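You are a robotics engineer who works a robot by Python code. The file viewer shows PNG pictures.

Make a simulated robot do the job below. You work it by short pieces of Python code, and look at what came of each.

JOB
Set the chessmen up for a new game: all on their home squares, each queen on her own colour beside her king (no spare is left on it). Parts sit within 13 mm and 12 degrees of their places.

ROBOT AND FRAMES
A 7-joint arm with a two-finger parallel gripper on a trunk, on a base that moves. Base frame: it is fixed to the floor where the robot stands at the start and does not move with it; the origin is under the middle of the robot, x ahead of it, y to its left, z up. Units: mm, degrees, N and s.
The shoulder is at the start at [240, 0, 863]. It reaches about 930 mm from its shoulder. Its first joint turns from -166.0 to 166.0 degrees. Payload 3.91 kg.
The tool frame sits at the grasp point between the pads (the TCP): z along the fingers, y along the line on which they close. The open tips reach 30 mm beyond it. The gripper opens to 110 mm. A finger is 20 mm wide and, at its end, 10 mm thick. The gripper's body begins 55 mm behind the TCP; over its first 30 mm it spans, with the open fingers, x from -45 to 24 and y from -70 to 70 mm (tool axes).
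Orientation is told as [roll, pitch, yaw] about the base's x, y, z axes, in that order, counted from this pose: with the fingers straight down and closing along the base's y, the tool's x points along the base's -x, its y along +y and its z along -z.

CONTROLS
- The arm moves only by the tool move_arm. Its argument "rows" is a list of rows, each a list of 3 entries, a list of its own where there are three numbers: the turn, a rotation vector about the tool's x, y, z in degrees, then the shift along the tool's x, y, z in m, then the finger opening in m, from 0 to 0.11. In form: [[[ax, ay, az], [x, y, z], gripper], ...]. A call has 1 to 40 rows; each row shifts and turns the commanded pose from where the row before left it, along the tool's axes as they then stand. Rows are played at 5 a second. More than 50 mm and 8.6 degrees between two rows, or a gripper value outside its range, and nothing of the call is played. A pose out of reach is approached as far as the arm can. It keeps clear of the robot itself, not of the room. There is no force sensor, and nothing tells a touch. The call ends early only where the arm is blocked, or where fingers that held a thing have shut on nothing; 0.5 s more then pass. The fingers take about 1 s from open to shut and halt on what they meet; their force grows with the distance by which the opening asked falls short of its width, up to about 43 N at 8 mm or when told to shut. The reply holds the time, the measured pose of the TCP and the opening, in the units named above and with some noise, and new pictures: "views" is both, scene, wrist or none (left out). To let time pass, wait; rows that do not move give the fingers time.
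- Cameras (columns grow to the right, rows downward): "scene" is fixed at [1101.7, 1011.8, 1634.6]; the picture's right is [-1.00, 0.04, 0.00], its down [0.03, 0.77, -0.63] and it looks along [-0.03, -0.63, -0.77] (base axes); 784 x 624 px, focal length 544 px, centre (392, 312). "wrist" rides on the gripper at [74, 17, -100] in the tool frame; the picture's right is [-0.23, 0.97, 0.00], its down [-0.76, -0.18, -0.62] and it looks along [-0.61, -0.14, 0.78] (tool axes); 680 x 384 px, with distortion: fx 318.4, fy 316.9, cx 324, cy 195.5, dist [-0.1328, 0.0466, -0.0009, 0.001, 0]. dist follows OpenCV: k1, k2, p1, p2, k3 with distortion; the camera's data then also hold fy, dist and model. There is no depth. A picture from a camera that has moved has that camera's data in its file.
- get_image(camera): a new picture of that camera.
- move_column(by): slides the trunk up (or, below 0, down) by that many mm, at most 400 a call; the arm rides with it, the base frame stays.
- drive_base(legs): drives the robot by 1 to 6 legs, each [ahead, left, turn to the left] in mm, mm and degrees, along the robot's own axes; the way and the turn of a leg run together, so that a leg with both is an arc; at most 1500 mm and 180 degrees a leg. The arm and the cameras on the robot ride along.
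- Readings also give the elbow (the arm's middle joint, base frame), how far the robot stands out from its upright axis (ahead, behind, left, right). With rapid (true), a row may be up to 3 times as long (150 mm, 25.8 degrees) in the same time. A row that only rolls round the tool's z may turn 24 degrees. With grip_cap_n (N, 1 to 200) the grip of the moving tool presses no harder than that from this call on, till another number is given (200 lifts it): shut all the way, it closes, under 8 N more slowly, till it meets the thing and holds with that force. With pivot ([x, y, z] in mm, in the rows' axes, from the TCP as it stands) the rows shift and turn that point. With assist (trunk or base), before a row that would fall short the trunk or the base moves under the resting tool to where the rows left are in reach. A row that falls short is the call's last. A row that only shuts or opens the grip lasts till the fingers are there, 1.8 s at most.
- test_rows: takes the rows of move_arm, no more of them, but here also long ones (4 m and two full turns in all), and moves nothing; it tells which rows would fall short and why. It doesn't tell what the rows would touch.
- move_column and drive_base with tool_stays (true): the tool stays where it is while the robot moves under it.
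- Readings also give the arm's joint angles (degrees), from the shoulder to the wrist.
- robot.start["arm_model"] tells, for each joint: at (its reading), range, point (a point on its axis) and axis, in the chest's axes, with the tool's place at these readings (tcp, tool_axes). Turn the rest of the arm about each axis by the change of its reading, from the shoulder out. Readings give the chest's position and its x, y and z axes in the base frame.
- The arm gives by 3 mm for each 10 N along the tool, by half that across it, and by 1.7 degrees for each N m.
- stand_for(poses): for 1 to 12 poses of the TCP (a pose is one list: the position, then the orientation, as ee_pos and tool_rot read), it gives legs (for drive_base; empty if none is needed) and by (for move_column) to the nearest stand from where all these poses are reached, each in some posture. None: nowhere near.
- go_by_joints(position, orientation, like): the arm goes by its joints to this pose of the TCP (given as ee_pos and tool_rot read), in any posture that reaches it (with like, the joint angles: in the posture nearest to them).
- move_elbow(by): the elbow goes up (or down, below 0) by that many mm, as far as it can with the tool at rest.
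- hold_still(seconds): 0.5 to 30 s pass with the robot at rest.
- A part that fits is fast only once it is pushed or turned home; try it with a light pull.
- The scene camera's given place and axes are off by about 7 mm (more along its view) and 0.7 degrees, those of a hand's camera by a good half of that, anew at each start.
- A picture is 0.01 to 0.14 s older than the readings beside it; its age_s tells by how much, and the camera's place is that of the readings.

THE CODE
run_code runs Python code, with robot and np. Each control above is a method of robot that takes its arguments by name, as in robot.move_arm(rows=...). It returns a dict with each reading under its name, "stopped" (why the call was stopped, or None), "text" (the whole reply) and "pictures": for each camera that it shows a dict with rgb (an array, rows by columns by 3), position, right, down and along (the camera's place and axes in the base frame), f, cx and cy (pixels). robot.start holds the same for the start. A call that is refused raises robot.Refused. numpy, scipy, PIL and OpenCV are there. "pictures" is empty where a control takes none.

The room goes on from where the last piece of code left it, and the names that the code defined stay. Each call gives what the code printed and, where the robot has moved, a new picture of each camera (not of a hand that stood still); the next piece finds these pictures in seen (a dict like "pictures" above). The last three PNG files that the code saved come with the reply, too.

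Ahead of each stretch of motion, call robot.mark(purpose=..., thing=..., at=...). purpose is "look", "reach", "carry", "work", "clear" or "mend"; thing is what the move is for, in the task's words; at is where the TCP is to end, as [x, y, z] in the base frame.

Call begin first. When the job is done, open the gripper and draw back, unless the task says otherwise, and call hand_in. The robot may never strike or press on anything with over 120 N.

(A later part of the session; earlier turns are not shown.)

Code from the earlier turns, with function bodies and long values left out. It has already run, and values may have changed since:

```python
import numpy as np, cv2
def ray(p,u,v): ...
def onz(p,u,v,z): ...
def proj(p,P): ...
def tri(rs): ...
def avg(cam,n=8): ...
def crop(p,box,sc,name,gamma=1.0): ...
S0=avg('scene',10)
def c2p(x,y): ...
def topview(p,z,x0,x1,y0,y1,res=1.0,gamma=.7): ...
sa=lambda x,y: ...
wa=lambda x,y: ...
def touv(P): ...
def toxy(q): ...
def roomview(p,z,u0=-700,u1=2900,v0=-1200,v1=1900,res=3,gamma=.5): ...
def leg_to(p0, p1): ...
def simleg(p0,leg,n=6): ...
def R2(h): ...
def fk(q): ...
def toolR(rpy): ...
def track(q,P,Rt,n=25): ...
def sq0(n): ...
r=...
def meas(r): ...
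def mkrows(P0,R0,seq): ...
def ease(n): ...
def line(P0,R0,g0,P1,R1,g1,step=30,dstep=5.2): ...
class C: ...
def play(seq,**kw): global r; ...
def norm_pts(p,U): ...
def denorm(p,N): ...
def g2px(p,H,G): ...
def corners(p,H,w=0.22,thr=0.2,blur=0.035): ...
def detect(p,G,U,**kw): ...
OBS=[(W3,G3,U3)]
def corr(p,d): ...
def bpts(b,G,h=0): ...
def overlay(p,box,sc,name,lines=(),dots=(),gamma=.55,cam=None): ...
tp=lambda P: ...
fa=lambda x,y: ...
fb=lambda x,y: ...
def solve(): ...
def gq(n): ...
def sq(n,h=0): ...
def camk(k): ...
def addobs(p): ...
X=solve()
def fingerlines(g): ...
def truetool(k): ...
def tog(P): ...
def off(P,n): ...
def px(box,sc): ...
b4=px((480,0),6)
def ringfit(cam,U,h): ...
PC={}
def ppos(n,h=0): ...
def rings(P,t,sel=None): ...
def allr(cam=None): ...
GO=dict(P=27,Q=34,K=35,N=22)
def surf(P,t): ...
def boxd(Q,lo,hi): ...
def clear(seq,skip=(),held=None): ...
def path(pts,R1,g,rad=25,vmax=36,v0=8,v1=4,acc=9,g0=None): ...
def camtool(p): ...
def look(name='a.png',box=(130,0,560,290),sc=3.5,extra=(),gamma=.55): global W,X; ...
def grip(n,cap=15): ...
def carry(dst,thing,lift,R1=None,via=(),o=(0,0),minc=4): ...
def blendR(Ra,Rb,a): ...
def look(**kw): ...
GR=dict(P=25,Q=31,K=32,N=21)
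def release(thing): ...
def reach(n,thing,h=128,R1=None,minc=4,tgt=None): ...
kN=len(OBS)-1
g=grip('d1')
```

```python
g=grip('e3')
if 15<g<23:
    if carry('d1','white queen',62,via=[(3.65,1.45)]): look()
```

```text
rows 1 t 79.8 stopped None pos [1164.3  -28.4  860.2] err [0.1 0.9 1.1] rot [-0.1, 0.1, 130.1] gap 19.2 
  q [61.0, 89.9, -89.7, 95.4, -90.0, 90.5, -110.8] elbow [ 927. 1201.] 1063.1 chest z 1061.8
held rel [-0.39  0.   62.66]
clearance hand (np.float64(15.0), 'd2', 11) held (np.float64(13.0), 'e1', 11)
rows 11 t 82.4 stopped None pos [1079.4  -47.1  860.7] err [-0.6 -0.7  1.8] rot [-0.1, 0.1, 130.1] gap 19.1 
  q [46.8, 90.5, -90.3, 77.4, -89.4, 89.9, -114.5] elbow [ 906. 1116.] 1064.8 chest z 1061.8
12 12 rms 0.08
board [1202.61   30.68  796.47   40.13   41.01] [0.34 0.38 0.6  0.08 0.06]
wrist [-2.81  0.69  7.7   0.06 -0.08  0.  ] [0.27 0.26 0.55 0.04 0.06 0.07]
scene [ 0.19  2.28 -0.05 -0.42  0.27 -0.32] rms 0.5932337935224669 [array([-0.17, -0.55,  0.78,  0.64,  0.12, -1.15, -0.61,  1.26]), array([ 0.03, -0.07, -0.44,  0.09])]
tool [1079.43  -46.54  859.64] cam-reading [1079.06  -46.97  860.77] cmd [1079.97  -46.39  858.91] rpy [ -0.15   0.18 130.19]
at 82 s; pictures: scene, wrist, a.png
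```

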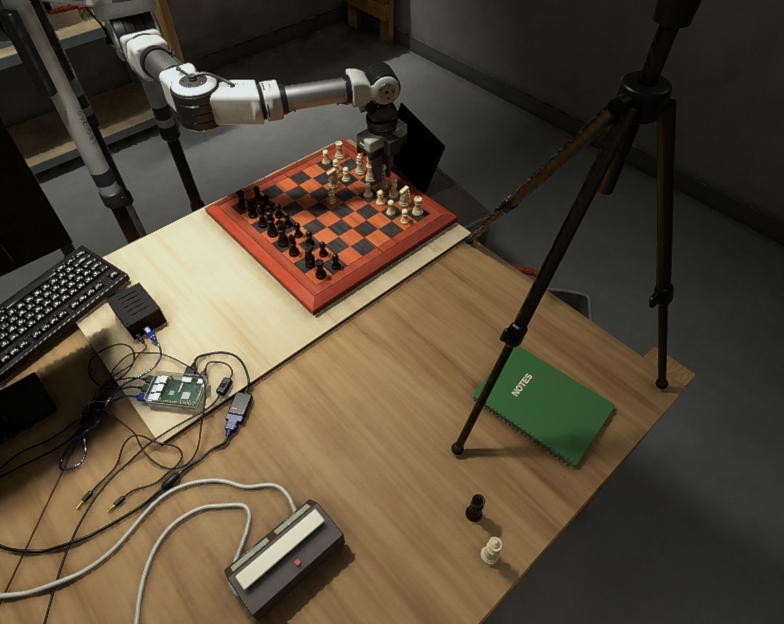

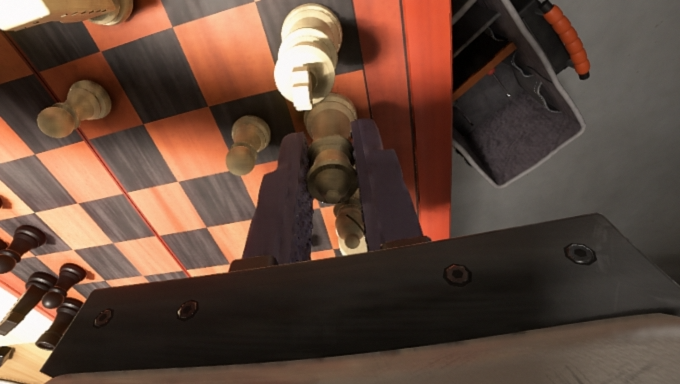

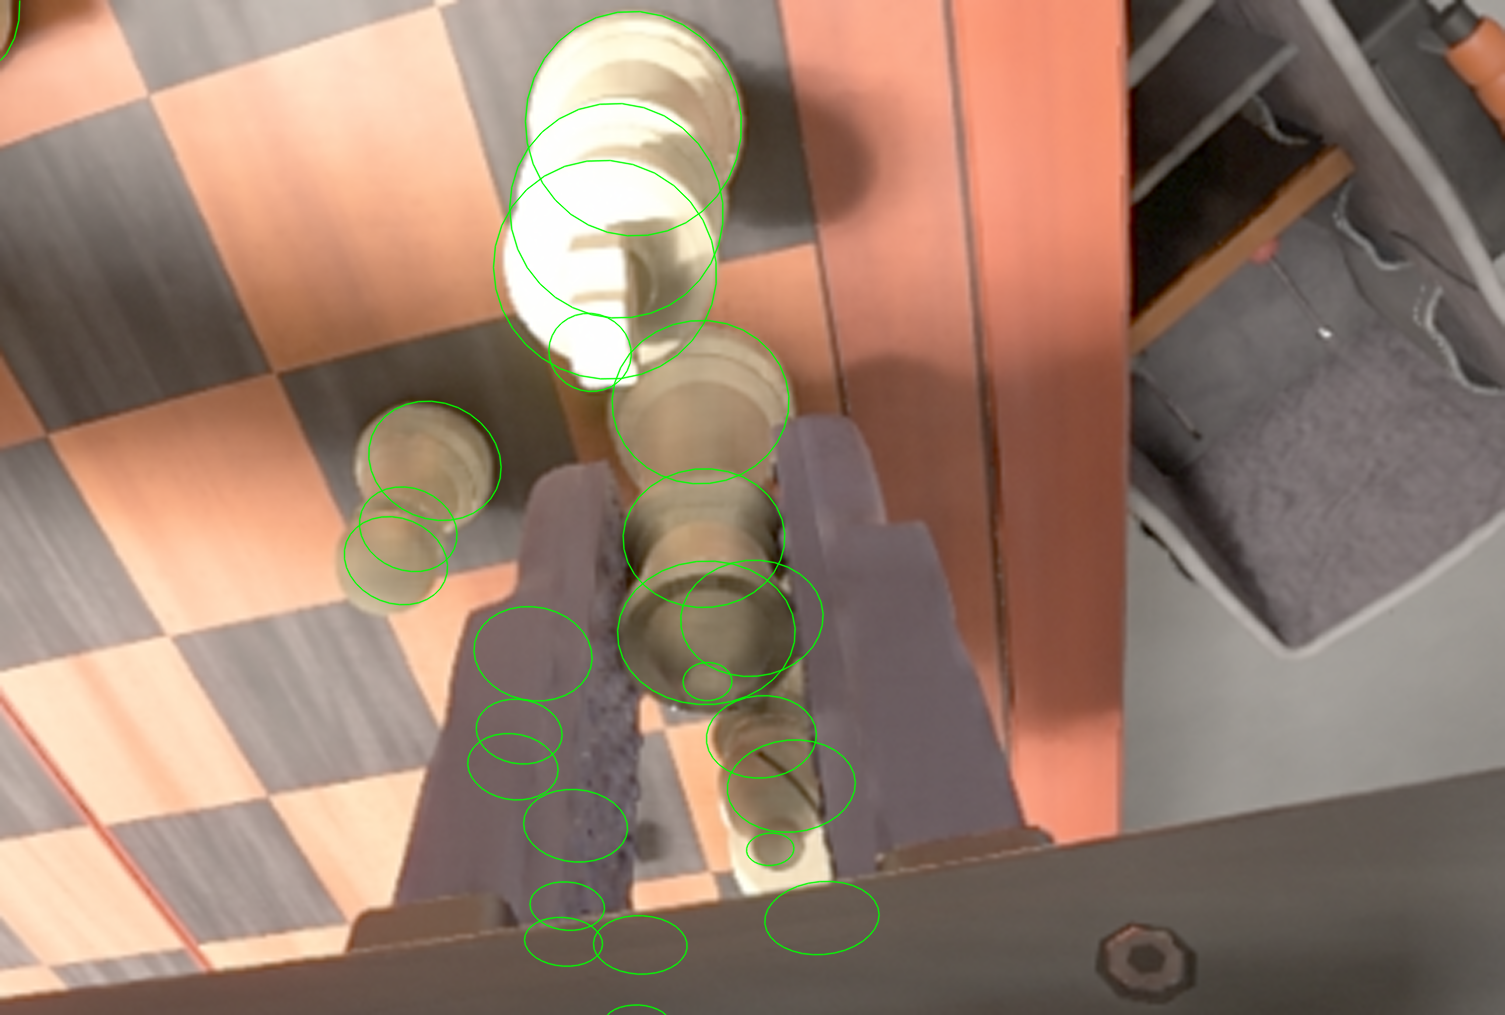

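```python
l35=px((130,0),3.5);b3=px((80,30),4)
cN=camk(kN);c3=camk(0);c4=camk(1)
KP=[]
for a,b in zip([(386,238),(412,322),(621,281),(601,195)],[(994,591),(996,621),(1095,620),(1094,591)]):
    P,e=tri([ray(cN,*l35(*a)),ray(c3,*b3(*b))]);KP.append(np.r_[off(P,'f3'),P[2]-X[2]]);print(KP[-1],e)
KP=np.array(KP);d=KP[:2].mean(0)-KP[2:].mean(0);print('f3 dir',np.degrees(np.arctan2(d[0],d[1])))
x=ringfit(cN,[l35(*u) for u in [(472,130),(500,72),(565,50),(630,76),(660,140),(650,195)]],3);print(off(x,'f3'),x[2])
hs=KP[:,2]
B=np.array([off(onz(c4,*b4(*u),X[2]+h),'b1') for u,h in zip([(615,1145),(620,1183),(797,1155),(808,1110)],[hs[:2].mean()]*2+[hs[2:].mean()]*2)]);d=B[:2].mean(0)-B[2:].mean(0);print(B,'b1 dir',np.degrees(np.arctan2(d[0],d[1])))
RU=toolR([0,0,X[3]])
release('white queen')
if r['finger_gap']>27 and reach('e4','white pawn',h=135,R1=RU): look()
```

```text
[ 4.7  15.7  45.34] [np.float64(0.1), np.float64(0.1)]
[-4.3  16.4  44.92] [np.float64(0.2), np.float64(0.2)]
[-4.2  -6.5  48.54] [np.float64(0.3), np.float64(0.3)]
[ 4.5 -6.8 49. ] [np.float64(0.3), np.float64(0.3)]
f3 dir 0.1262019534227141
[0.4 2.1] 12.451016901995986
[[ 2.4 16.4]
 [-5.2 13.6]
 [-2.  -7.6]
 [ 6.3 -6.3]] b1 dir -9.186965683355798
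rows 1 t 83.2 stopped None pos [1079.4  -47.   860.7] err [-0.4 -0.5  1.5] rot [-0.1, 0.1, 130.1] gap 30.9 
  q [46.8, 90.5, -90.4, 77.4, -89.4, 89.9, -114.5] elbow [ 906. 1116.] 1064.8 chest z 1061.8
every row is in reach
clearance hand (np.float64(5.5), 'd1', 1) held -
rows 19 t 87.4 stopped None pos [1199.4    1.1  840.3] err [-0.6  0.2 -0.2] rot [0.1, 0.3, 40.3] gap 27.8 
  q [67.7, 91.0, -93.2, 99.0, -89.5, 86.3, -24.0] elbow [ 943. 1241.] 1065.3 chest z 1061.3
11 11 rms 0.16
board [1202.97   30.28  797.     40.13   40.98] [0.29 0.32 0.55 0.08 0.06]
wrist [-2.87  0.62  7.13  0.05 -0.08  0.  ] [0.25 0.26 0.5  0.04 0.06 0.07]
scene [-0.09  1.64  1.03 -0.41  0.26 -0.32] rms 0.6203970241336859 [array([ 0.38, -0.27,  1.23,  0.78, -0.28, -0.6 , -1.  ,  1.61]), array([ 0.16,  0.16, -0.29,  0.29])]
tool [1199.45    1.42  840.49] cam-reading [1200.75    1.08  840.63] cmd [1200.      0.88  840.47] rpy [ 0.02  0.45 40.16]
at 87 s; pictures: scene, wrist, a.png
```

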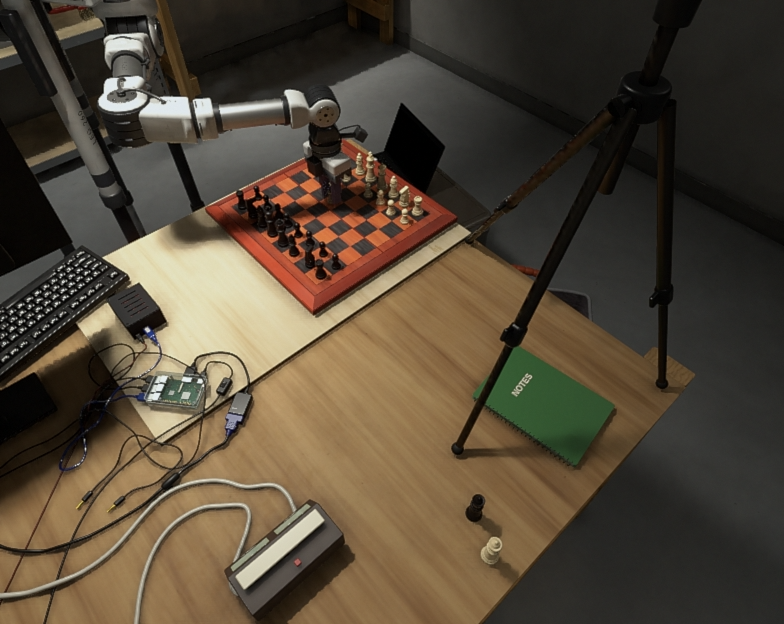

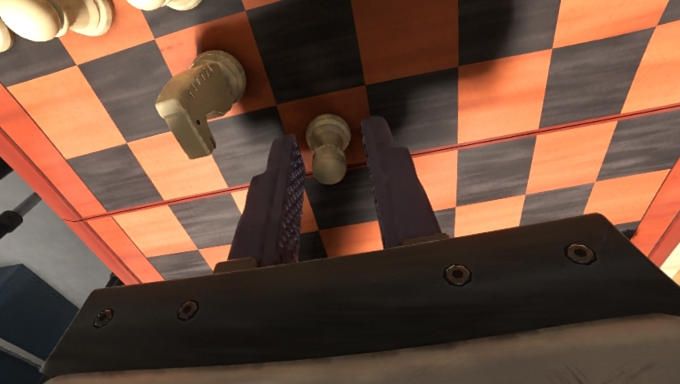

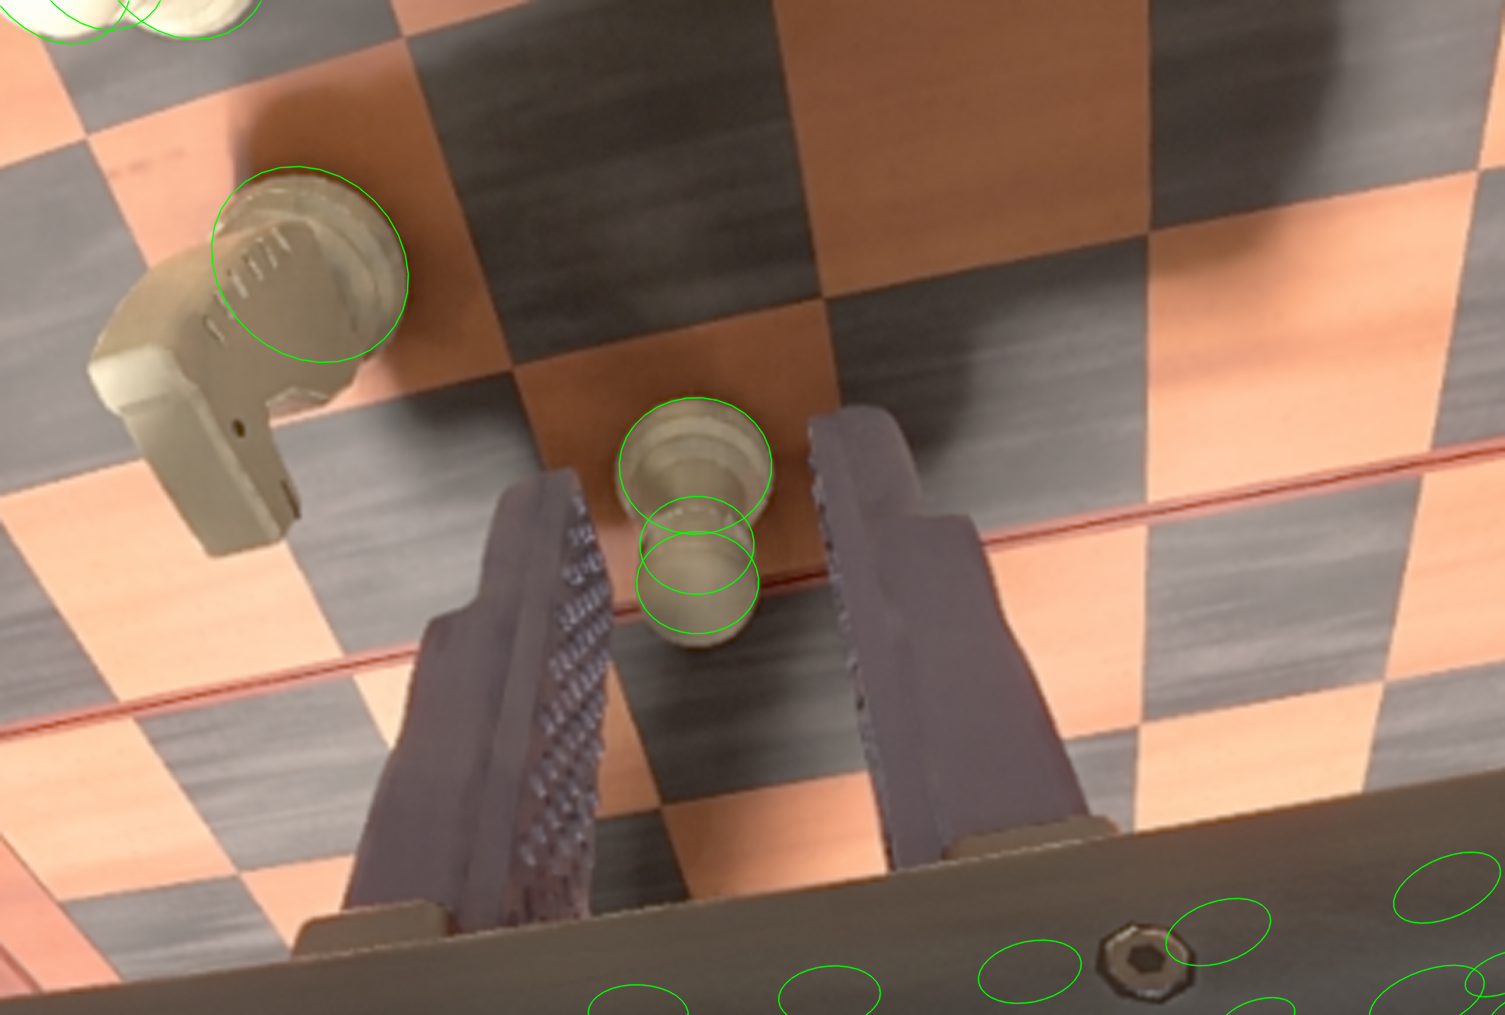

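```python
PC['f3'][1]=np.array([0.3,2.1]);WP=W;kP=len(OBS)-1
g=grip('e4')
if 9<g<17:
    if carry('e2','white pawn',24,R1=RU): look()
```

```text
rows 1 t 88.9 stopped None pos [1199.4    1.   840.3] err [-0.4 -0.1 -0.2] rot [0.1, 0.4, 40.2] gap 13.6 
  q [67.7, 90.9, -93.2, 99.0, -89.5, 86.3, -24.0] elbow [ 943. 1241.] 1065.3 chest z 1061.3
held rel [-0.16  0.   43.48]
clearance hand (np.float64(10.4), 'f3', 4) held (np.float64(16.1), 'e1', 7)
rows 8 t 91.0 stopped None pos [1137.7  -51.1  841.1] err [-0.   0.4  0.8] rot [0.3, -0.1, 40.1] gap 13.5 
  q [56.1, 90.5, -92.7, 92.4, -89.9, 87.3, -18.9] elbow [ 917. 1171.] 1064.6 chest z 1063.3
7 7 rms 0.14
board [1203.04   30.25  797.07   40.13   40.98] [0.26 0.29 0.52 0.08 0.06]
wrist [-2.9   0.62  7.08  0.06 -0.08  0.  ] [0.24 0.26 0.47 0.03 0.06 0.07]
scene [-0.13  1.54  1.24 -0.41  0.26 -0.32] rms 0.6154445044172915 [array([ 0.49, -0.25,  1.32,  0.79, -0.27, -0.55, -0.99,  1.63]), array([ 0.18,  0.18, -0.26,  0.3 ])]
tool [1137.94  -50.81  840.64] cam-reading [1138.19  -50.63  840.67] cmd [1137.72  -51.53  840.28] rpy [ 0.29 -0.03 40.24]
at 91 s; pictures: scene, wrist, a.png
```

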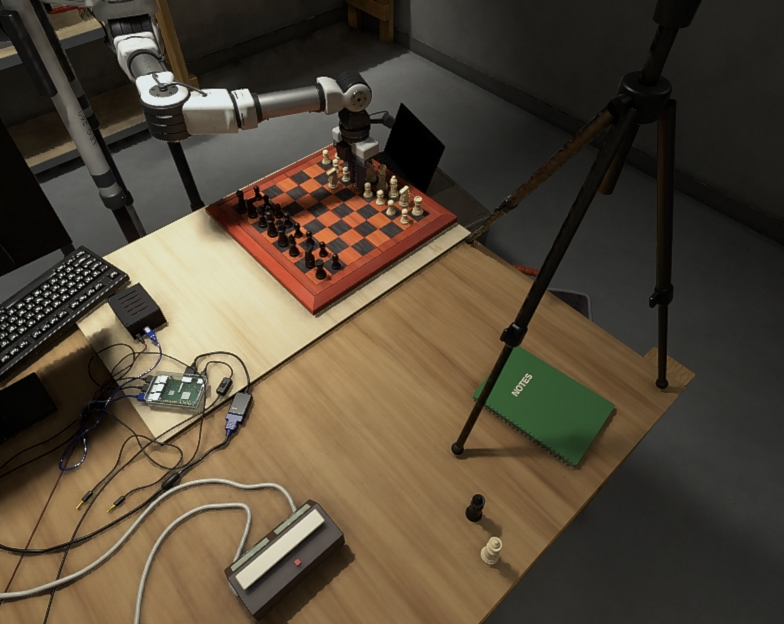

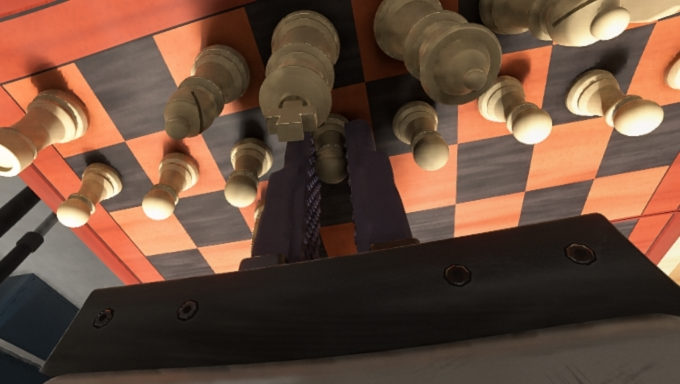

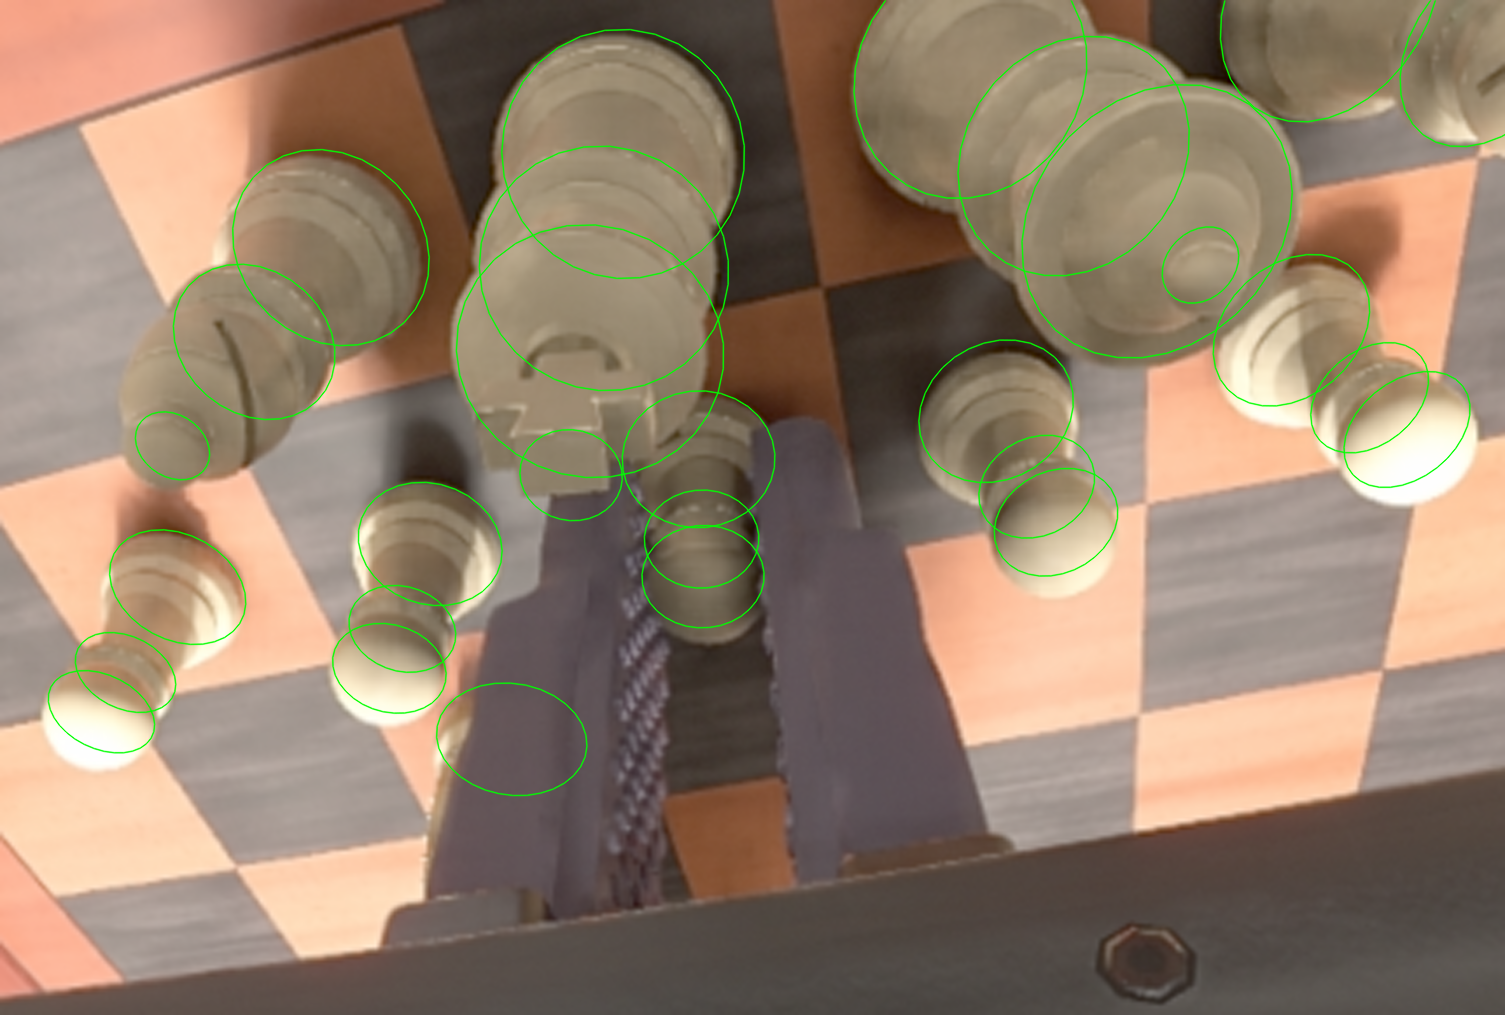

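```python
WE=W;kE=len(OBS)-1
cN=camk(kN);cP=camk(kP)
for h in (8,11):
    print(h,[off(onz(cN,*l35(*u),X[2]+h),'f3') for u in [(478,130),(622,95)]],[off(onz(cP,*l35(*u),X[2]+h),'f3') for u in [(305,225),(355,335)]])
_surf=surf
def surf(P,t):
    if t!='N': return _surf(P,t)
    b=_surf(P,t);b=b[b[:,2]<P[2]+10.5];a=np.radians(X[3]);U_=np.array([np.sin(a),-np.cos(a),0]);V_=np.array([np.cos(a),np.sin(a),0])
    return np.r_[b,[P+U_*s*(6.2-1.7*h/50)+V_*v+[0,0,h] for s in (-1,1) for v in np.linspace(-14,14,8) for h in np.linspace(10,50,11)]]
GO['N']=24;GR['N']=22
release('white pawn')
if r['finger_gap']>21 and reach('f3','white knight',h=108,R1=RU): look()
```

```text
8 [array([ 6.4, 11.4]), array([ 6.1, -7.2])] [array([-4.2, -5.1]), array([-4.9,  8.9])]
11 [array([ 6.9, 10.8]), array([ 6.6, -7.5])] [array([-5.4, -5.7]), array([-6.,  8.])]
rows 1 t 91.7 stopped None pos [1137.7  -51.1  841.1] err [-0.1  0.1  0.7] rot [0.3, -0.1, 40.1] gap 24.4 
  q [56.1, 90.5, -92.7, 92.3, -89.9, 87.2, -18.9] elbow [ 917. 1171.] 1064.6 chest z 1063.5
every row is in reach
clearance hand (np.float64(5.2), 'e2', 1) held -
rows 9 t 93.9 stopped None pos [1197.   -54.9  853.7] err [-0.5  0.3  0.6] rot [-0.1, -0.1, 40.2] gap 24.4 
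  q [64.8, 92.0, -92.0, 104.8, -88.5, 87.7, -15.3] elbow [ 934. 1221.] 1073.6 chest z 1063.5
6 6 rms 0.04
board [1203.07   30.07  797.24   40.14   40.97] [0.24 0.27 0.51 0.08 0.06]
wrist [-2.84  0.59  6.9   0.05 -0.08 -0.01] [0.23 0.26 0.46 0.03 0.05 0.07]
scene [-0.08  1.35  1.4  -0.41  0.25 -0.32] rms 0.6155535572966861 [array([ 0.51, -0.17,  1.32,  0.83, -0.54, -0.34, -1.24,  1.78]), array([ 0.2 ,  0.27, -0.23,  0.4 ])]
tool [1197.18  -55.62  853.2 ] cam-reading [1197.84  -56.47  853.88] cmd [1197.46  -55.23  853.07] rpy [-0.17  0.05 40.17]
at 94 s; pictures: scene, wrist, a.png
```

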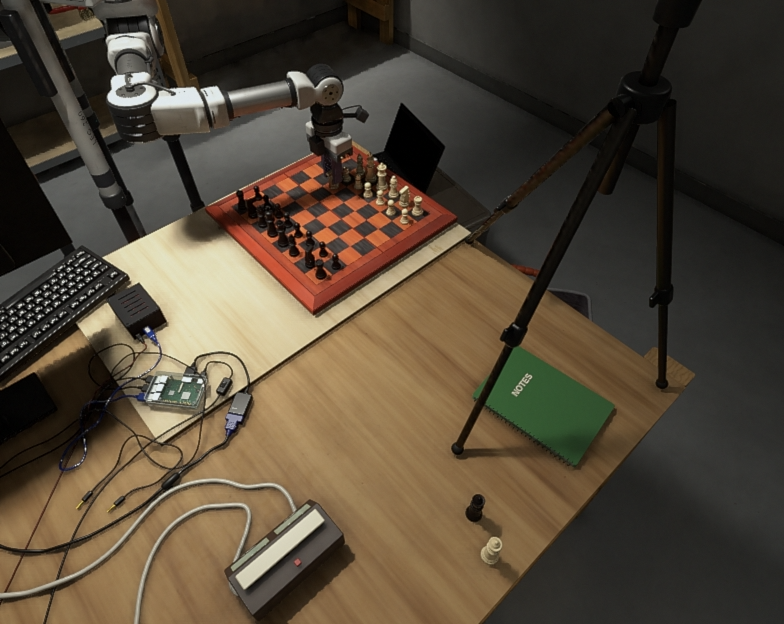

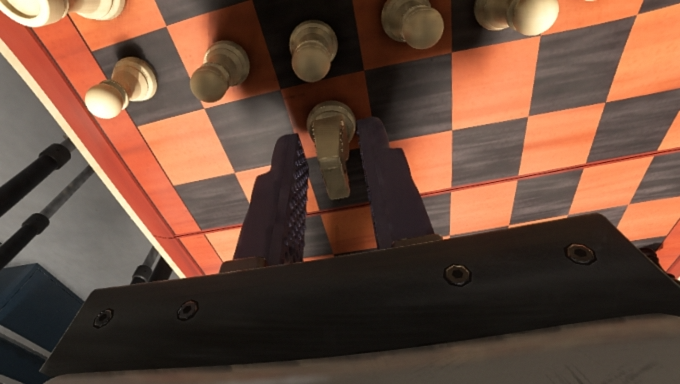

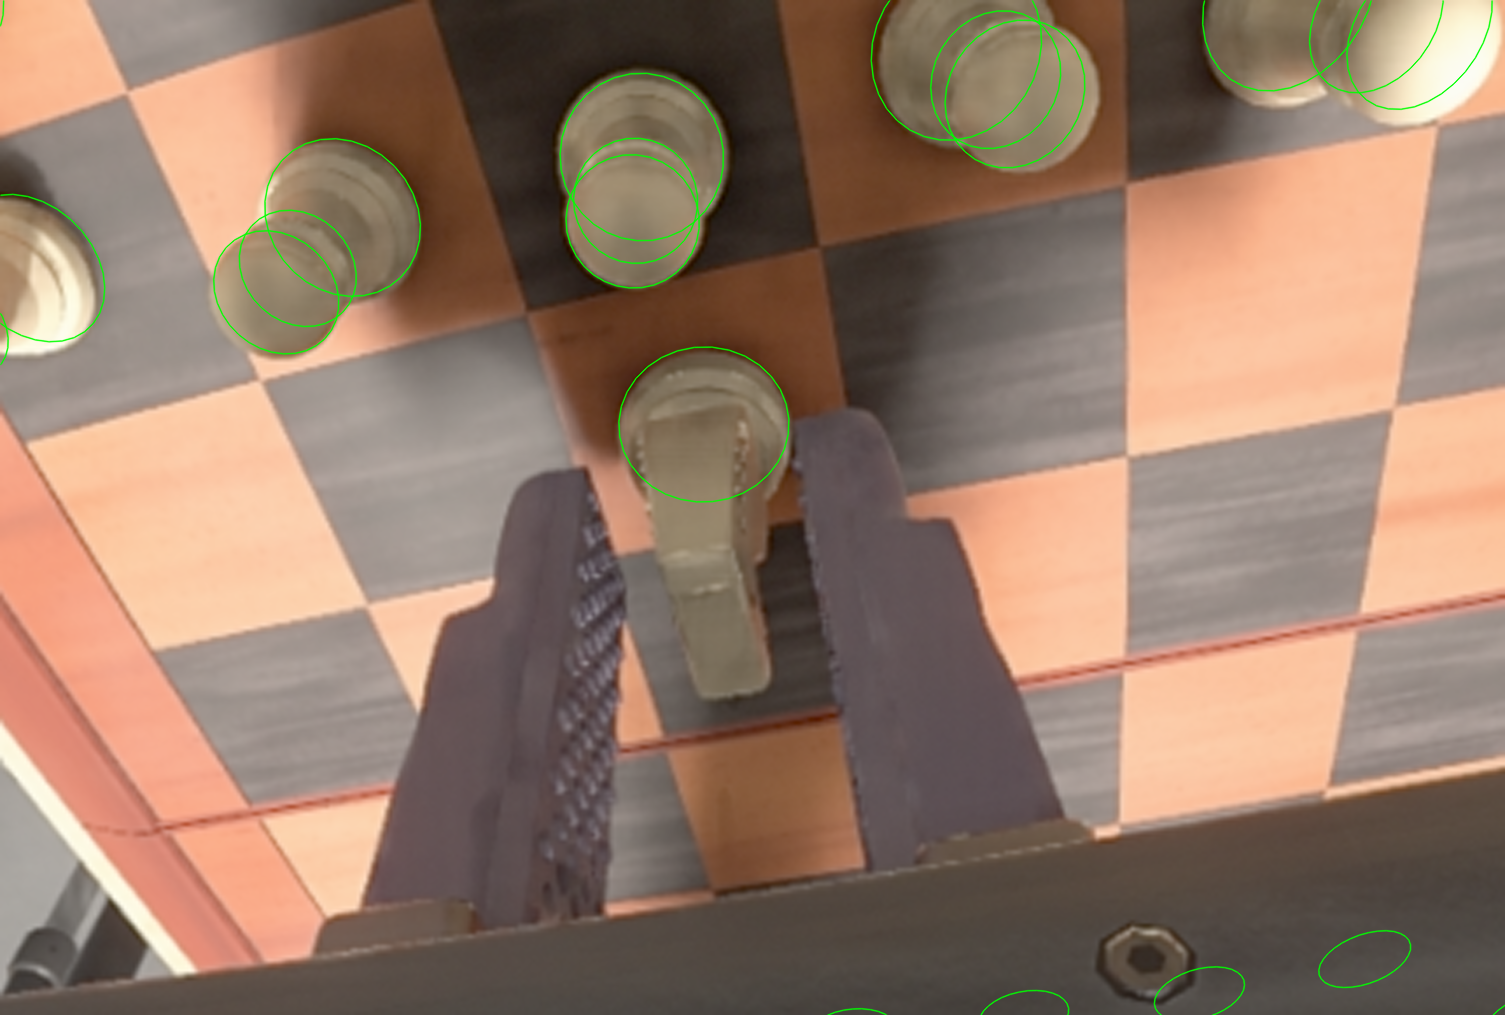

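```python
g=grip('f3')
if 6<g<15:
    if carry('g1','white knight',62,R1=RU): look()
```

```text
rows 1 t 95.4 stopped None pos [1197.   -55.   853.7] err [-0.3  0.4  0.6] rot [-0.1, -0.1, 40.3] gap 11.1 
  q [64.8, 92.0, -92.0, 104.8, -88.5, 87.7, -15.3] elbow [ 934. 1221.] 1073.6 chest z 1063.5
held rel [-0.12  0.   55.89]
clearance hand (np.float64(12.0), 'h1', 11) held (np.float64(15.8), 'f2', 1)
rows 11 t 98.0 stopped None pos [1159.7 -141.3  853.9] err [ 0.3 -0.5  1. ] rot [-0.1, -0.1, 40.3] gap 11.0 
  q [53.6, 92.1, -92.3, 104.0, -88.4, 87.4, -4.9] elbow [ 913. 1158.] 1074.9 chest z 1063.9
no grid OpenCV(4.12.0) /io/opencv/modules/calib3d/src/fundam.cpp:390: error: (-28:Unknown error code -28) The input arrays should have at least 4 corresponding point sets to calculate Homography in function 'findHomography'

tool [1159.04 -140.02  853.33] cam-reading [1159.04 -140.02  853.33] cmd [1159.37 -140.76  852.92] rpy [-0.25 -0.04 40.19]
at 98 s; pictures: scene, wrist, a.png
```

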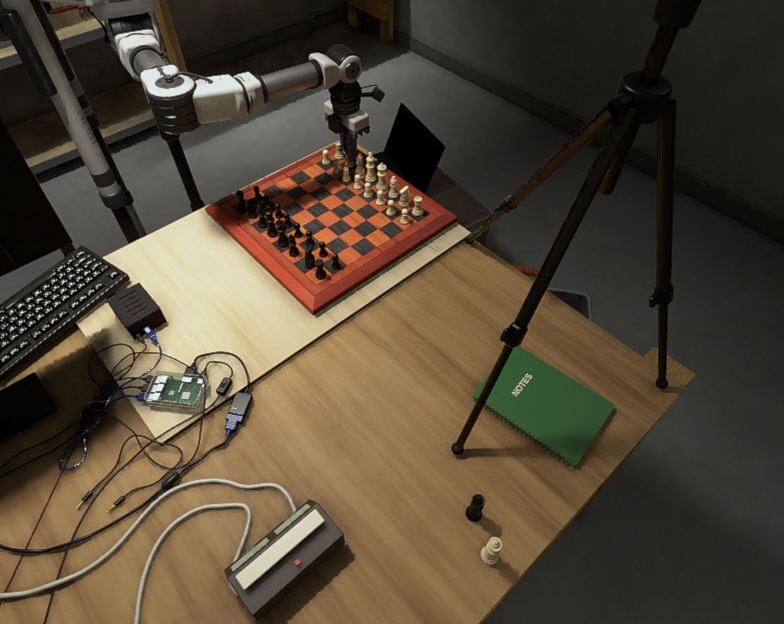

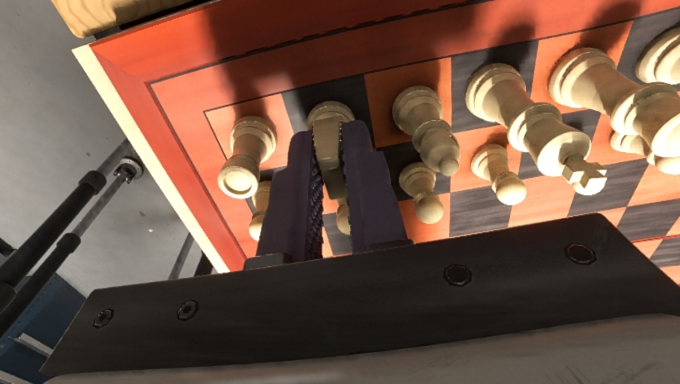

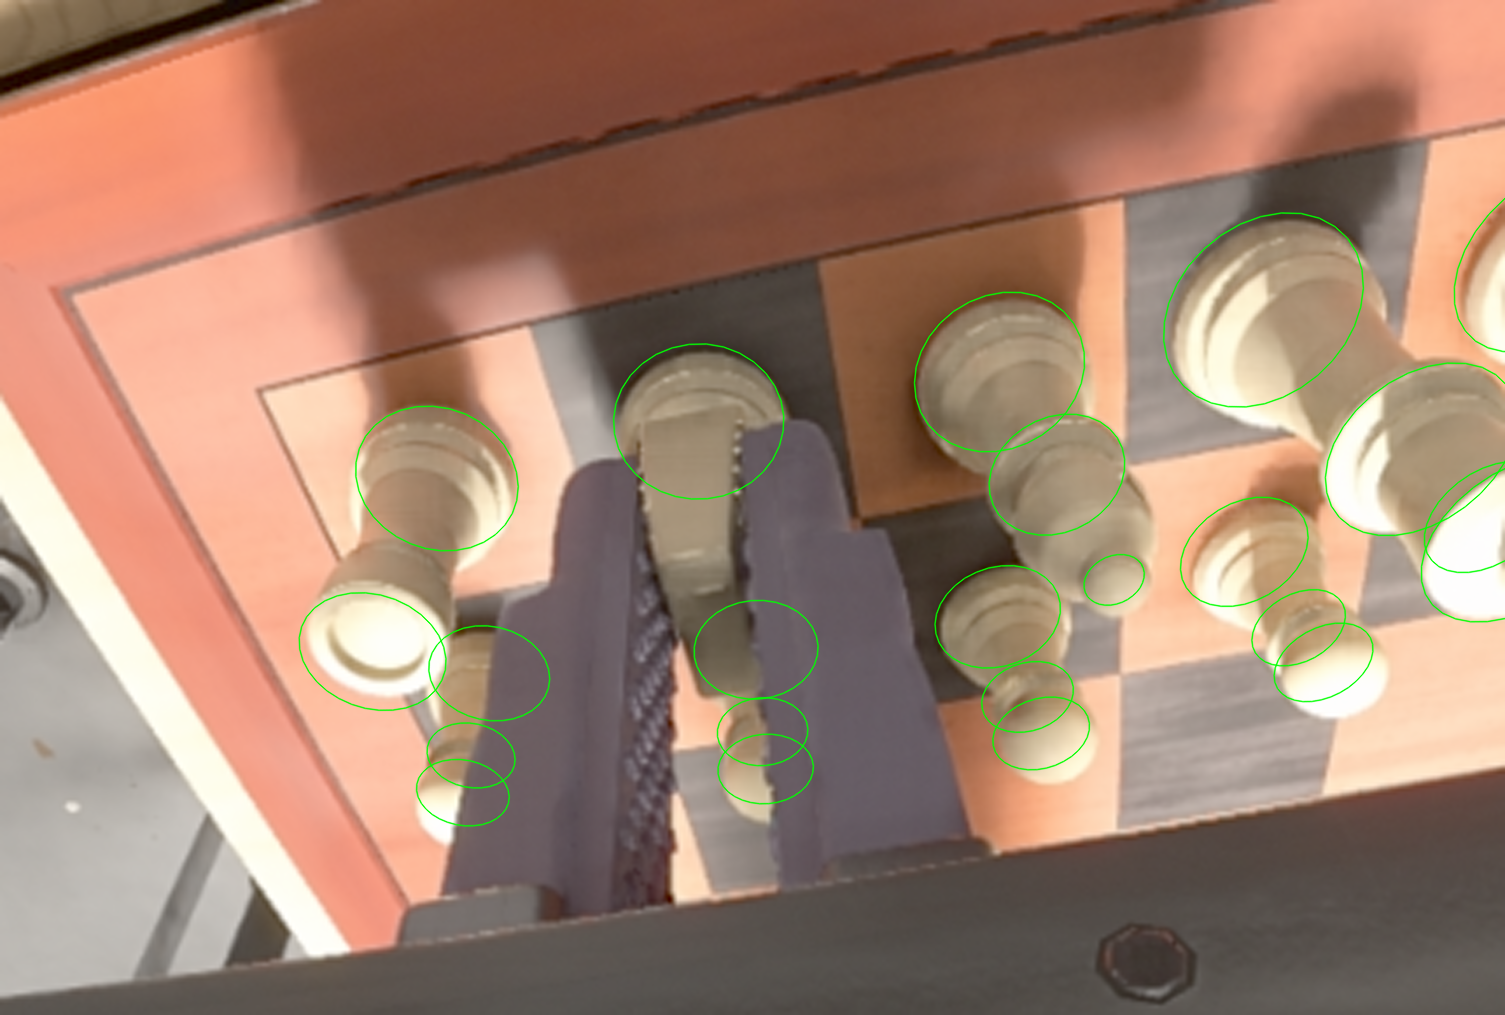

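```python
release('white knight')
if r['finger_gap']>18:
    tgt=bpts(X,np.array([5.6,-0.2]),235)[0]
    seq=path([np.r_[C.P[:2],X[2]+150],tgt],RU,110,rad=35)
    seq=[(p,R,110 if p[2]>X[2]+135 else C.g) for p,R,g in seq]
    tr=robot.test_rows(rows=mkrows(C.P,C.R,seq))['text'];print(tr)
    if clear(seq)>3.5 and 'every row' in tr:
        robot.mark(purpose='clear',thing='chessmen',at=[*map(float,tgt)])
        play(seq);look(box=(130,0,680,290),sc=3)
        SF=avg('scene',10);SC=corr(S0,X[11:17])
        L=[]
        for n in PC: L+=rings(sq(n),PC[n][0])[:1]
        overlay(SF,(220,130,440,290),7,'b.png',L,cam=SC)
        crop(W,(130,0,680,290),3,'c.png',.6)
print(sorted(PC))
```

```text
rows 1 t 98.8 stopped None pos [1159.7 -141.2  853.9] err [ 0.5 -0.7  0.8] rot [-0.1, -0.1, 40.3] gap 22.3 
  q [53.6, 92.1, -92.3, 104.0, -88.4, 87.3, -4.9] elbow [ 913. 1156.] 1073.0 chest z 1063.9
every row is in reach
clearance hand (np.float64(5.5), 'g1', 1) held -
rows 10 t 101.2 stopped None pos [1113.4 -131.7 1031.7] err [-0.4 -0.7 -0.5] rot [-0.1, 0.2, 40.1] gap 110.0 
  q [46.5, 105.1, -80.0, 86.7, -75.1, 100.3, -12.1] elbow [ 918. 1111.] 1161.1 chest z 1063.9
30 30 rms 0.11
board [1203.2    29.98  797.43   40.15   40.94] [0.23 0.26 0.5  0.08 0.05]
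wrist [-2.93  0.58  6.8   0.05 -0.06 -0.02] [0.22 0.26 0.45 0.03 0.05 0.07]
scene [-0.06  0.99  2.36 -0.41  0.24 -0.34] rms 0.5987360740612103 [array([ 0.68, -0.16,  1.46,  0.82, -0.52, -0.24, -1.24,  1.84]), array([ 0.24,  0.29, -0.16,  0.41])]
tool [1113.69 -131.25 1031.37] cam-reading [1114.66 -130.94 1031.06] cmd [1113.76 -130.98 1032.24] rpy [-0.12  0.21 40.06]
['a1', 'a2', 'a7', 'a8', 'b1', 'b2', 'b7', 'b8', 'c1', 'c2', 'c7', 'c8', 'd1', 'd2', 'd7', 'd8', 'e1', 'e2', 'e7', 'e8', 'f1', 'f2', 'f7', 'f8', 'g1', 'g2', 'g7', 'g8', 'h1', 'h2', 'h7', 'h8']
at 101 s; pictures: scene, wrist, a.png, b.png, c.png
```

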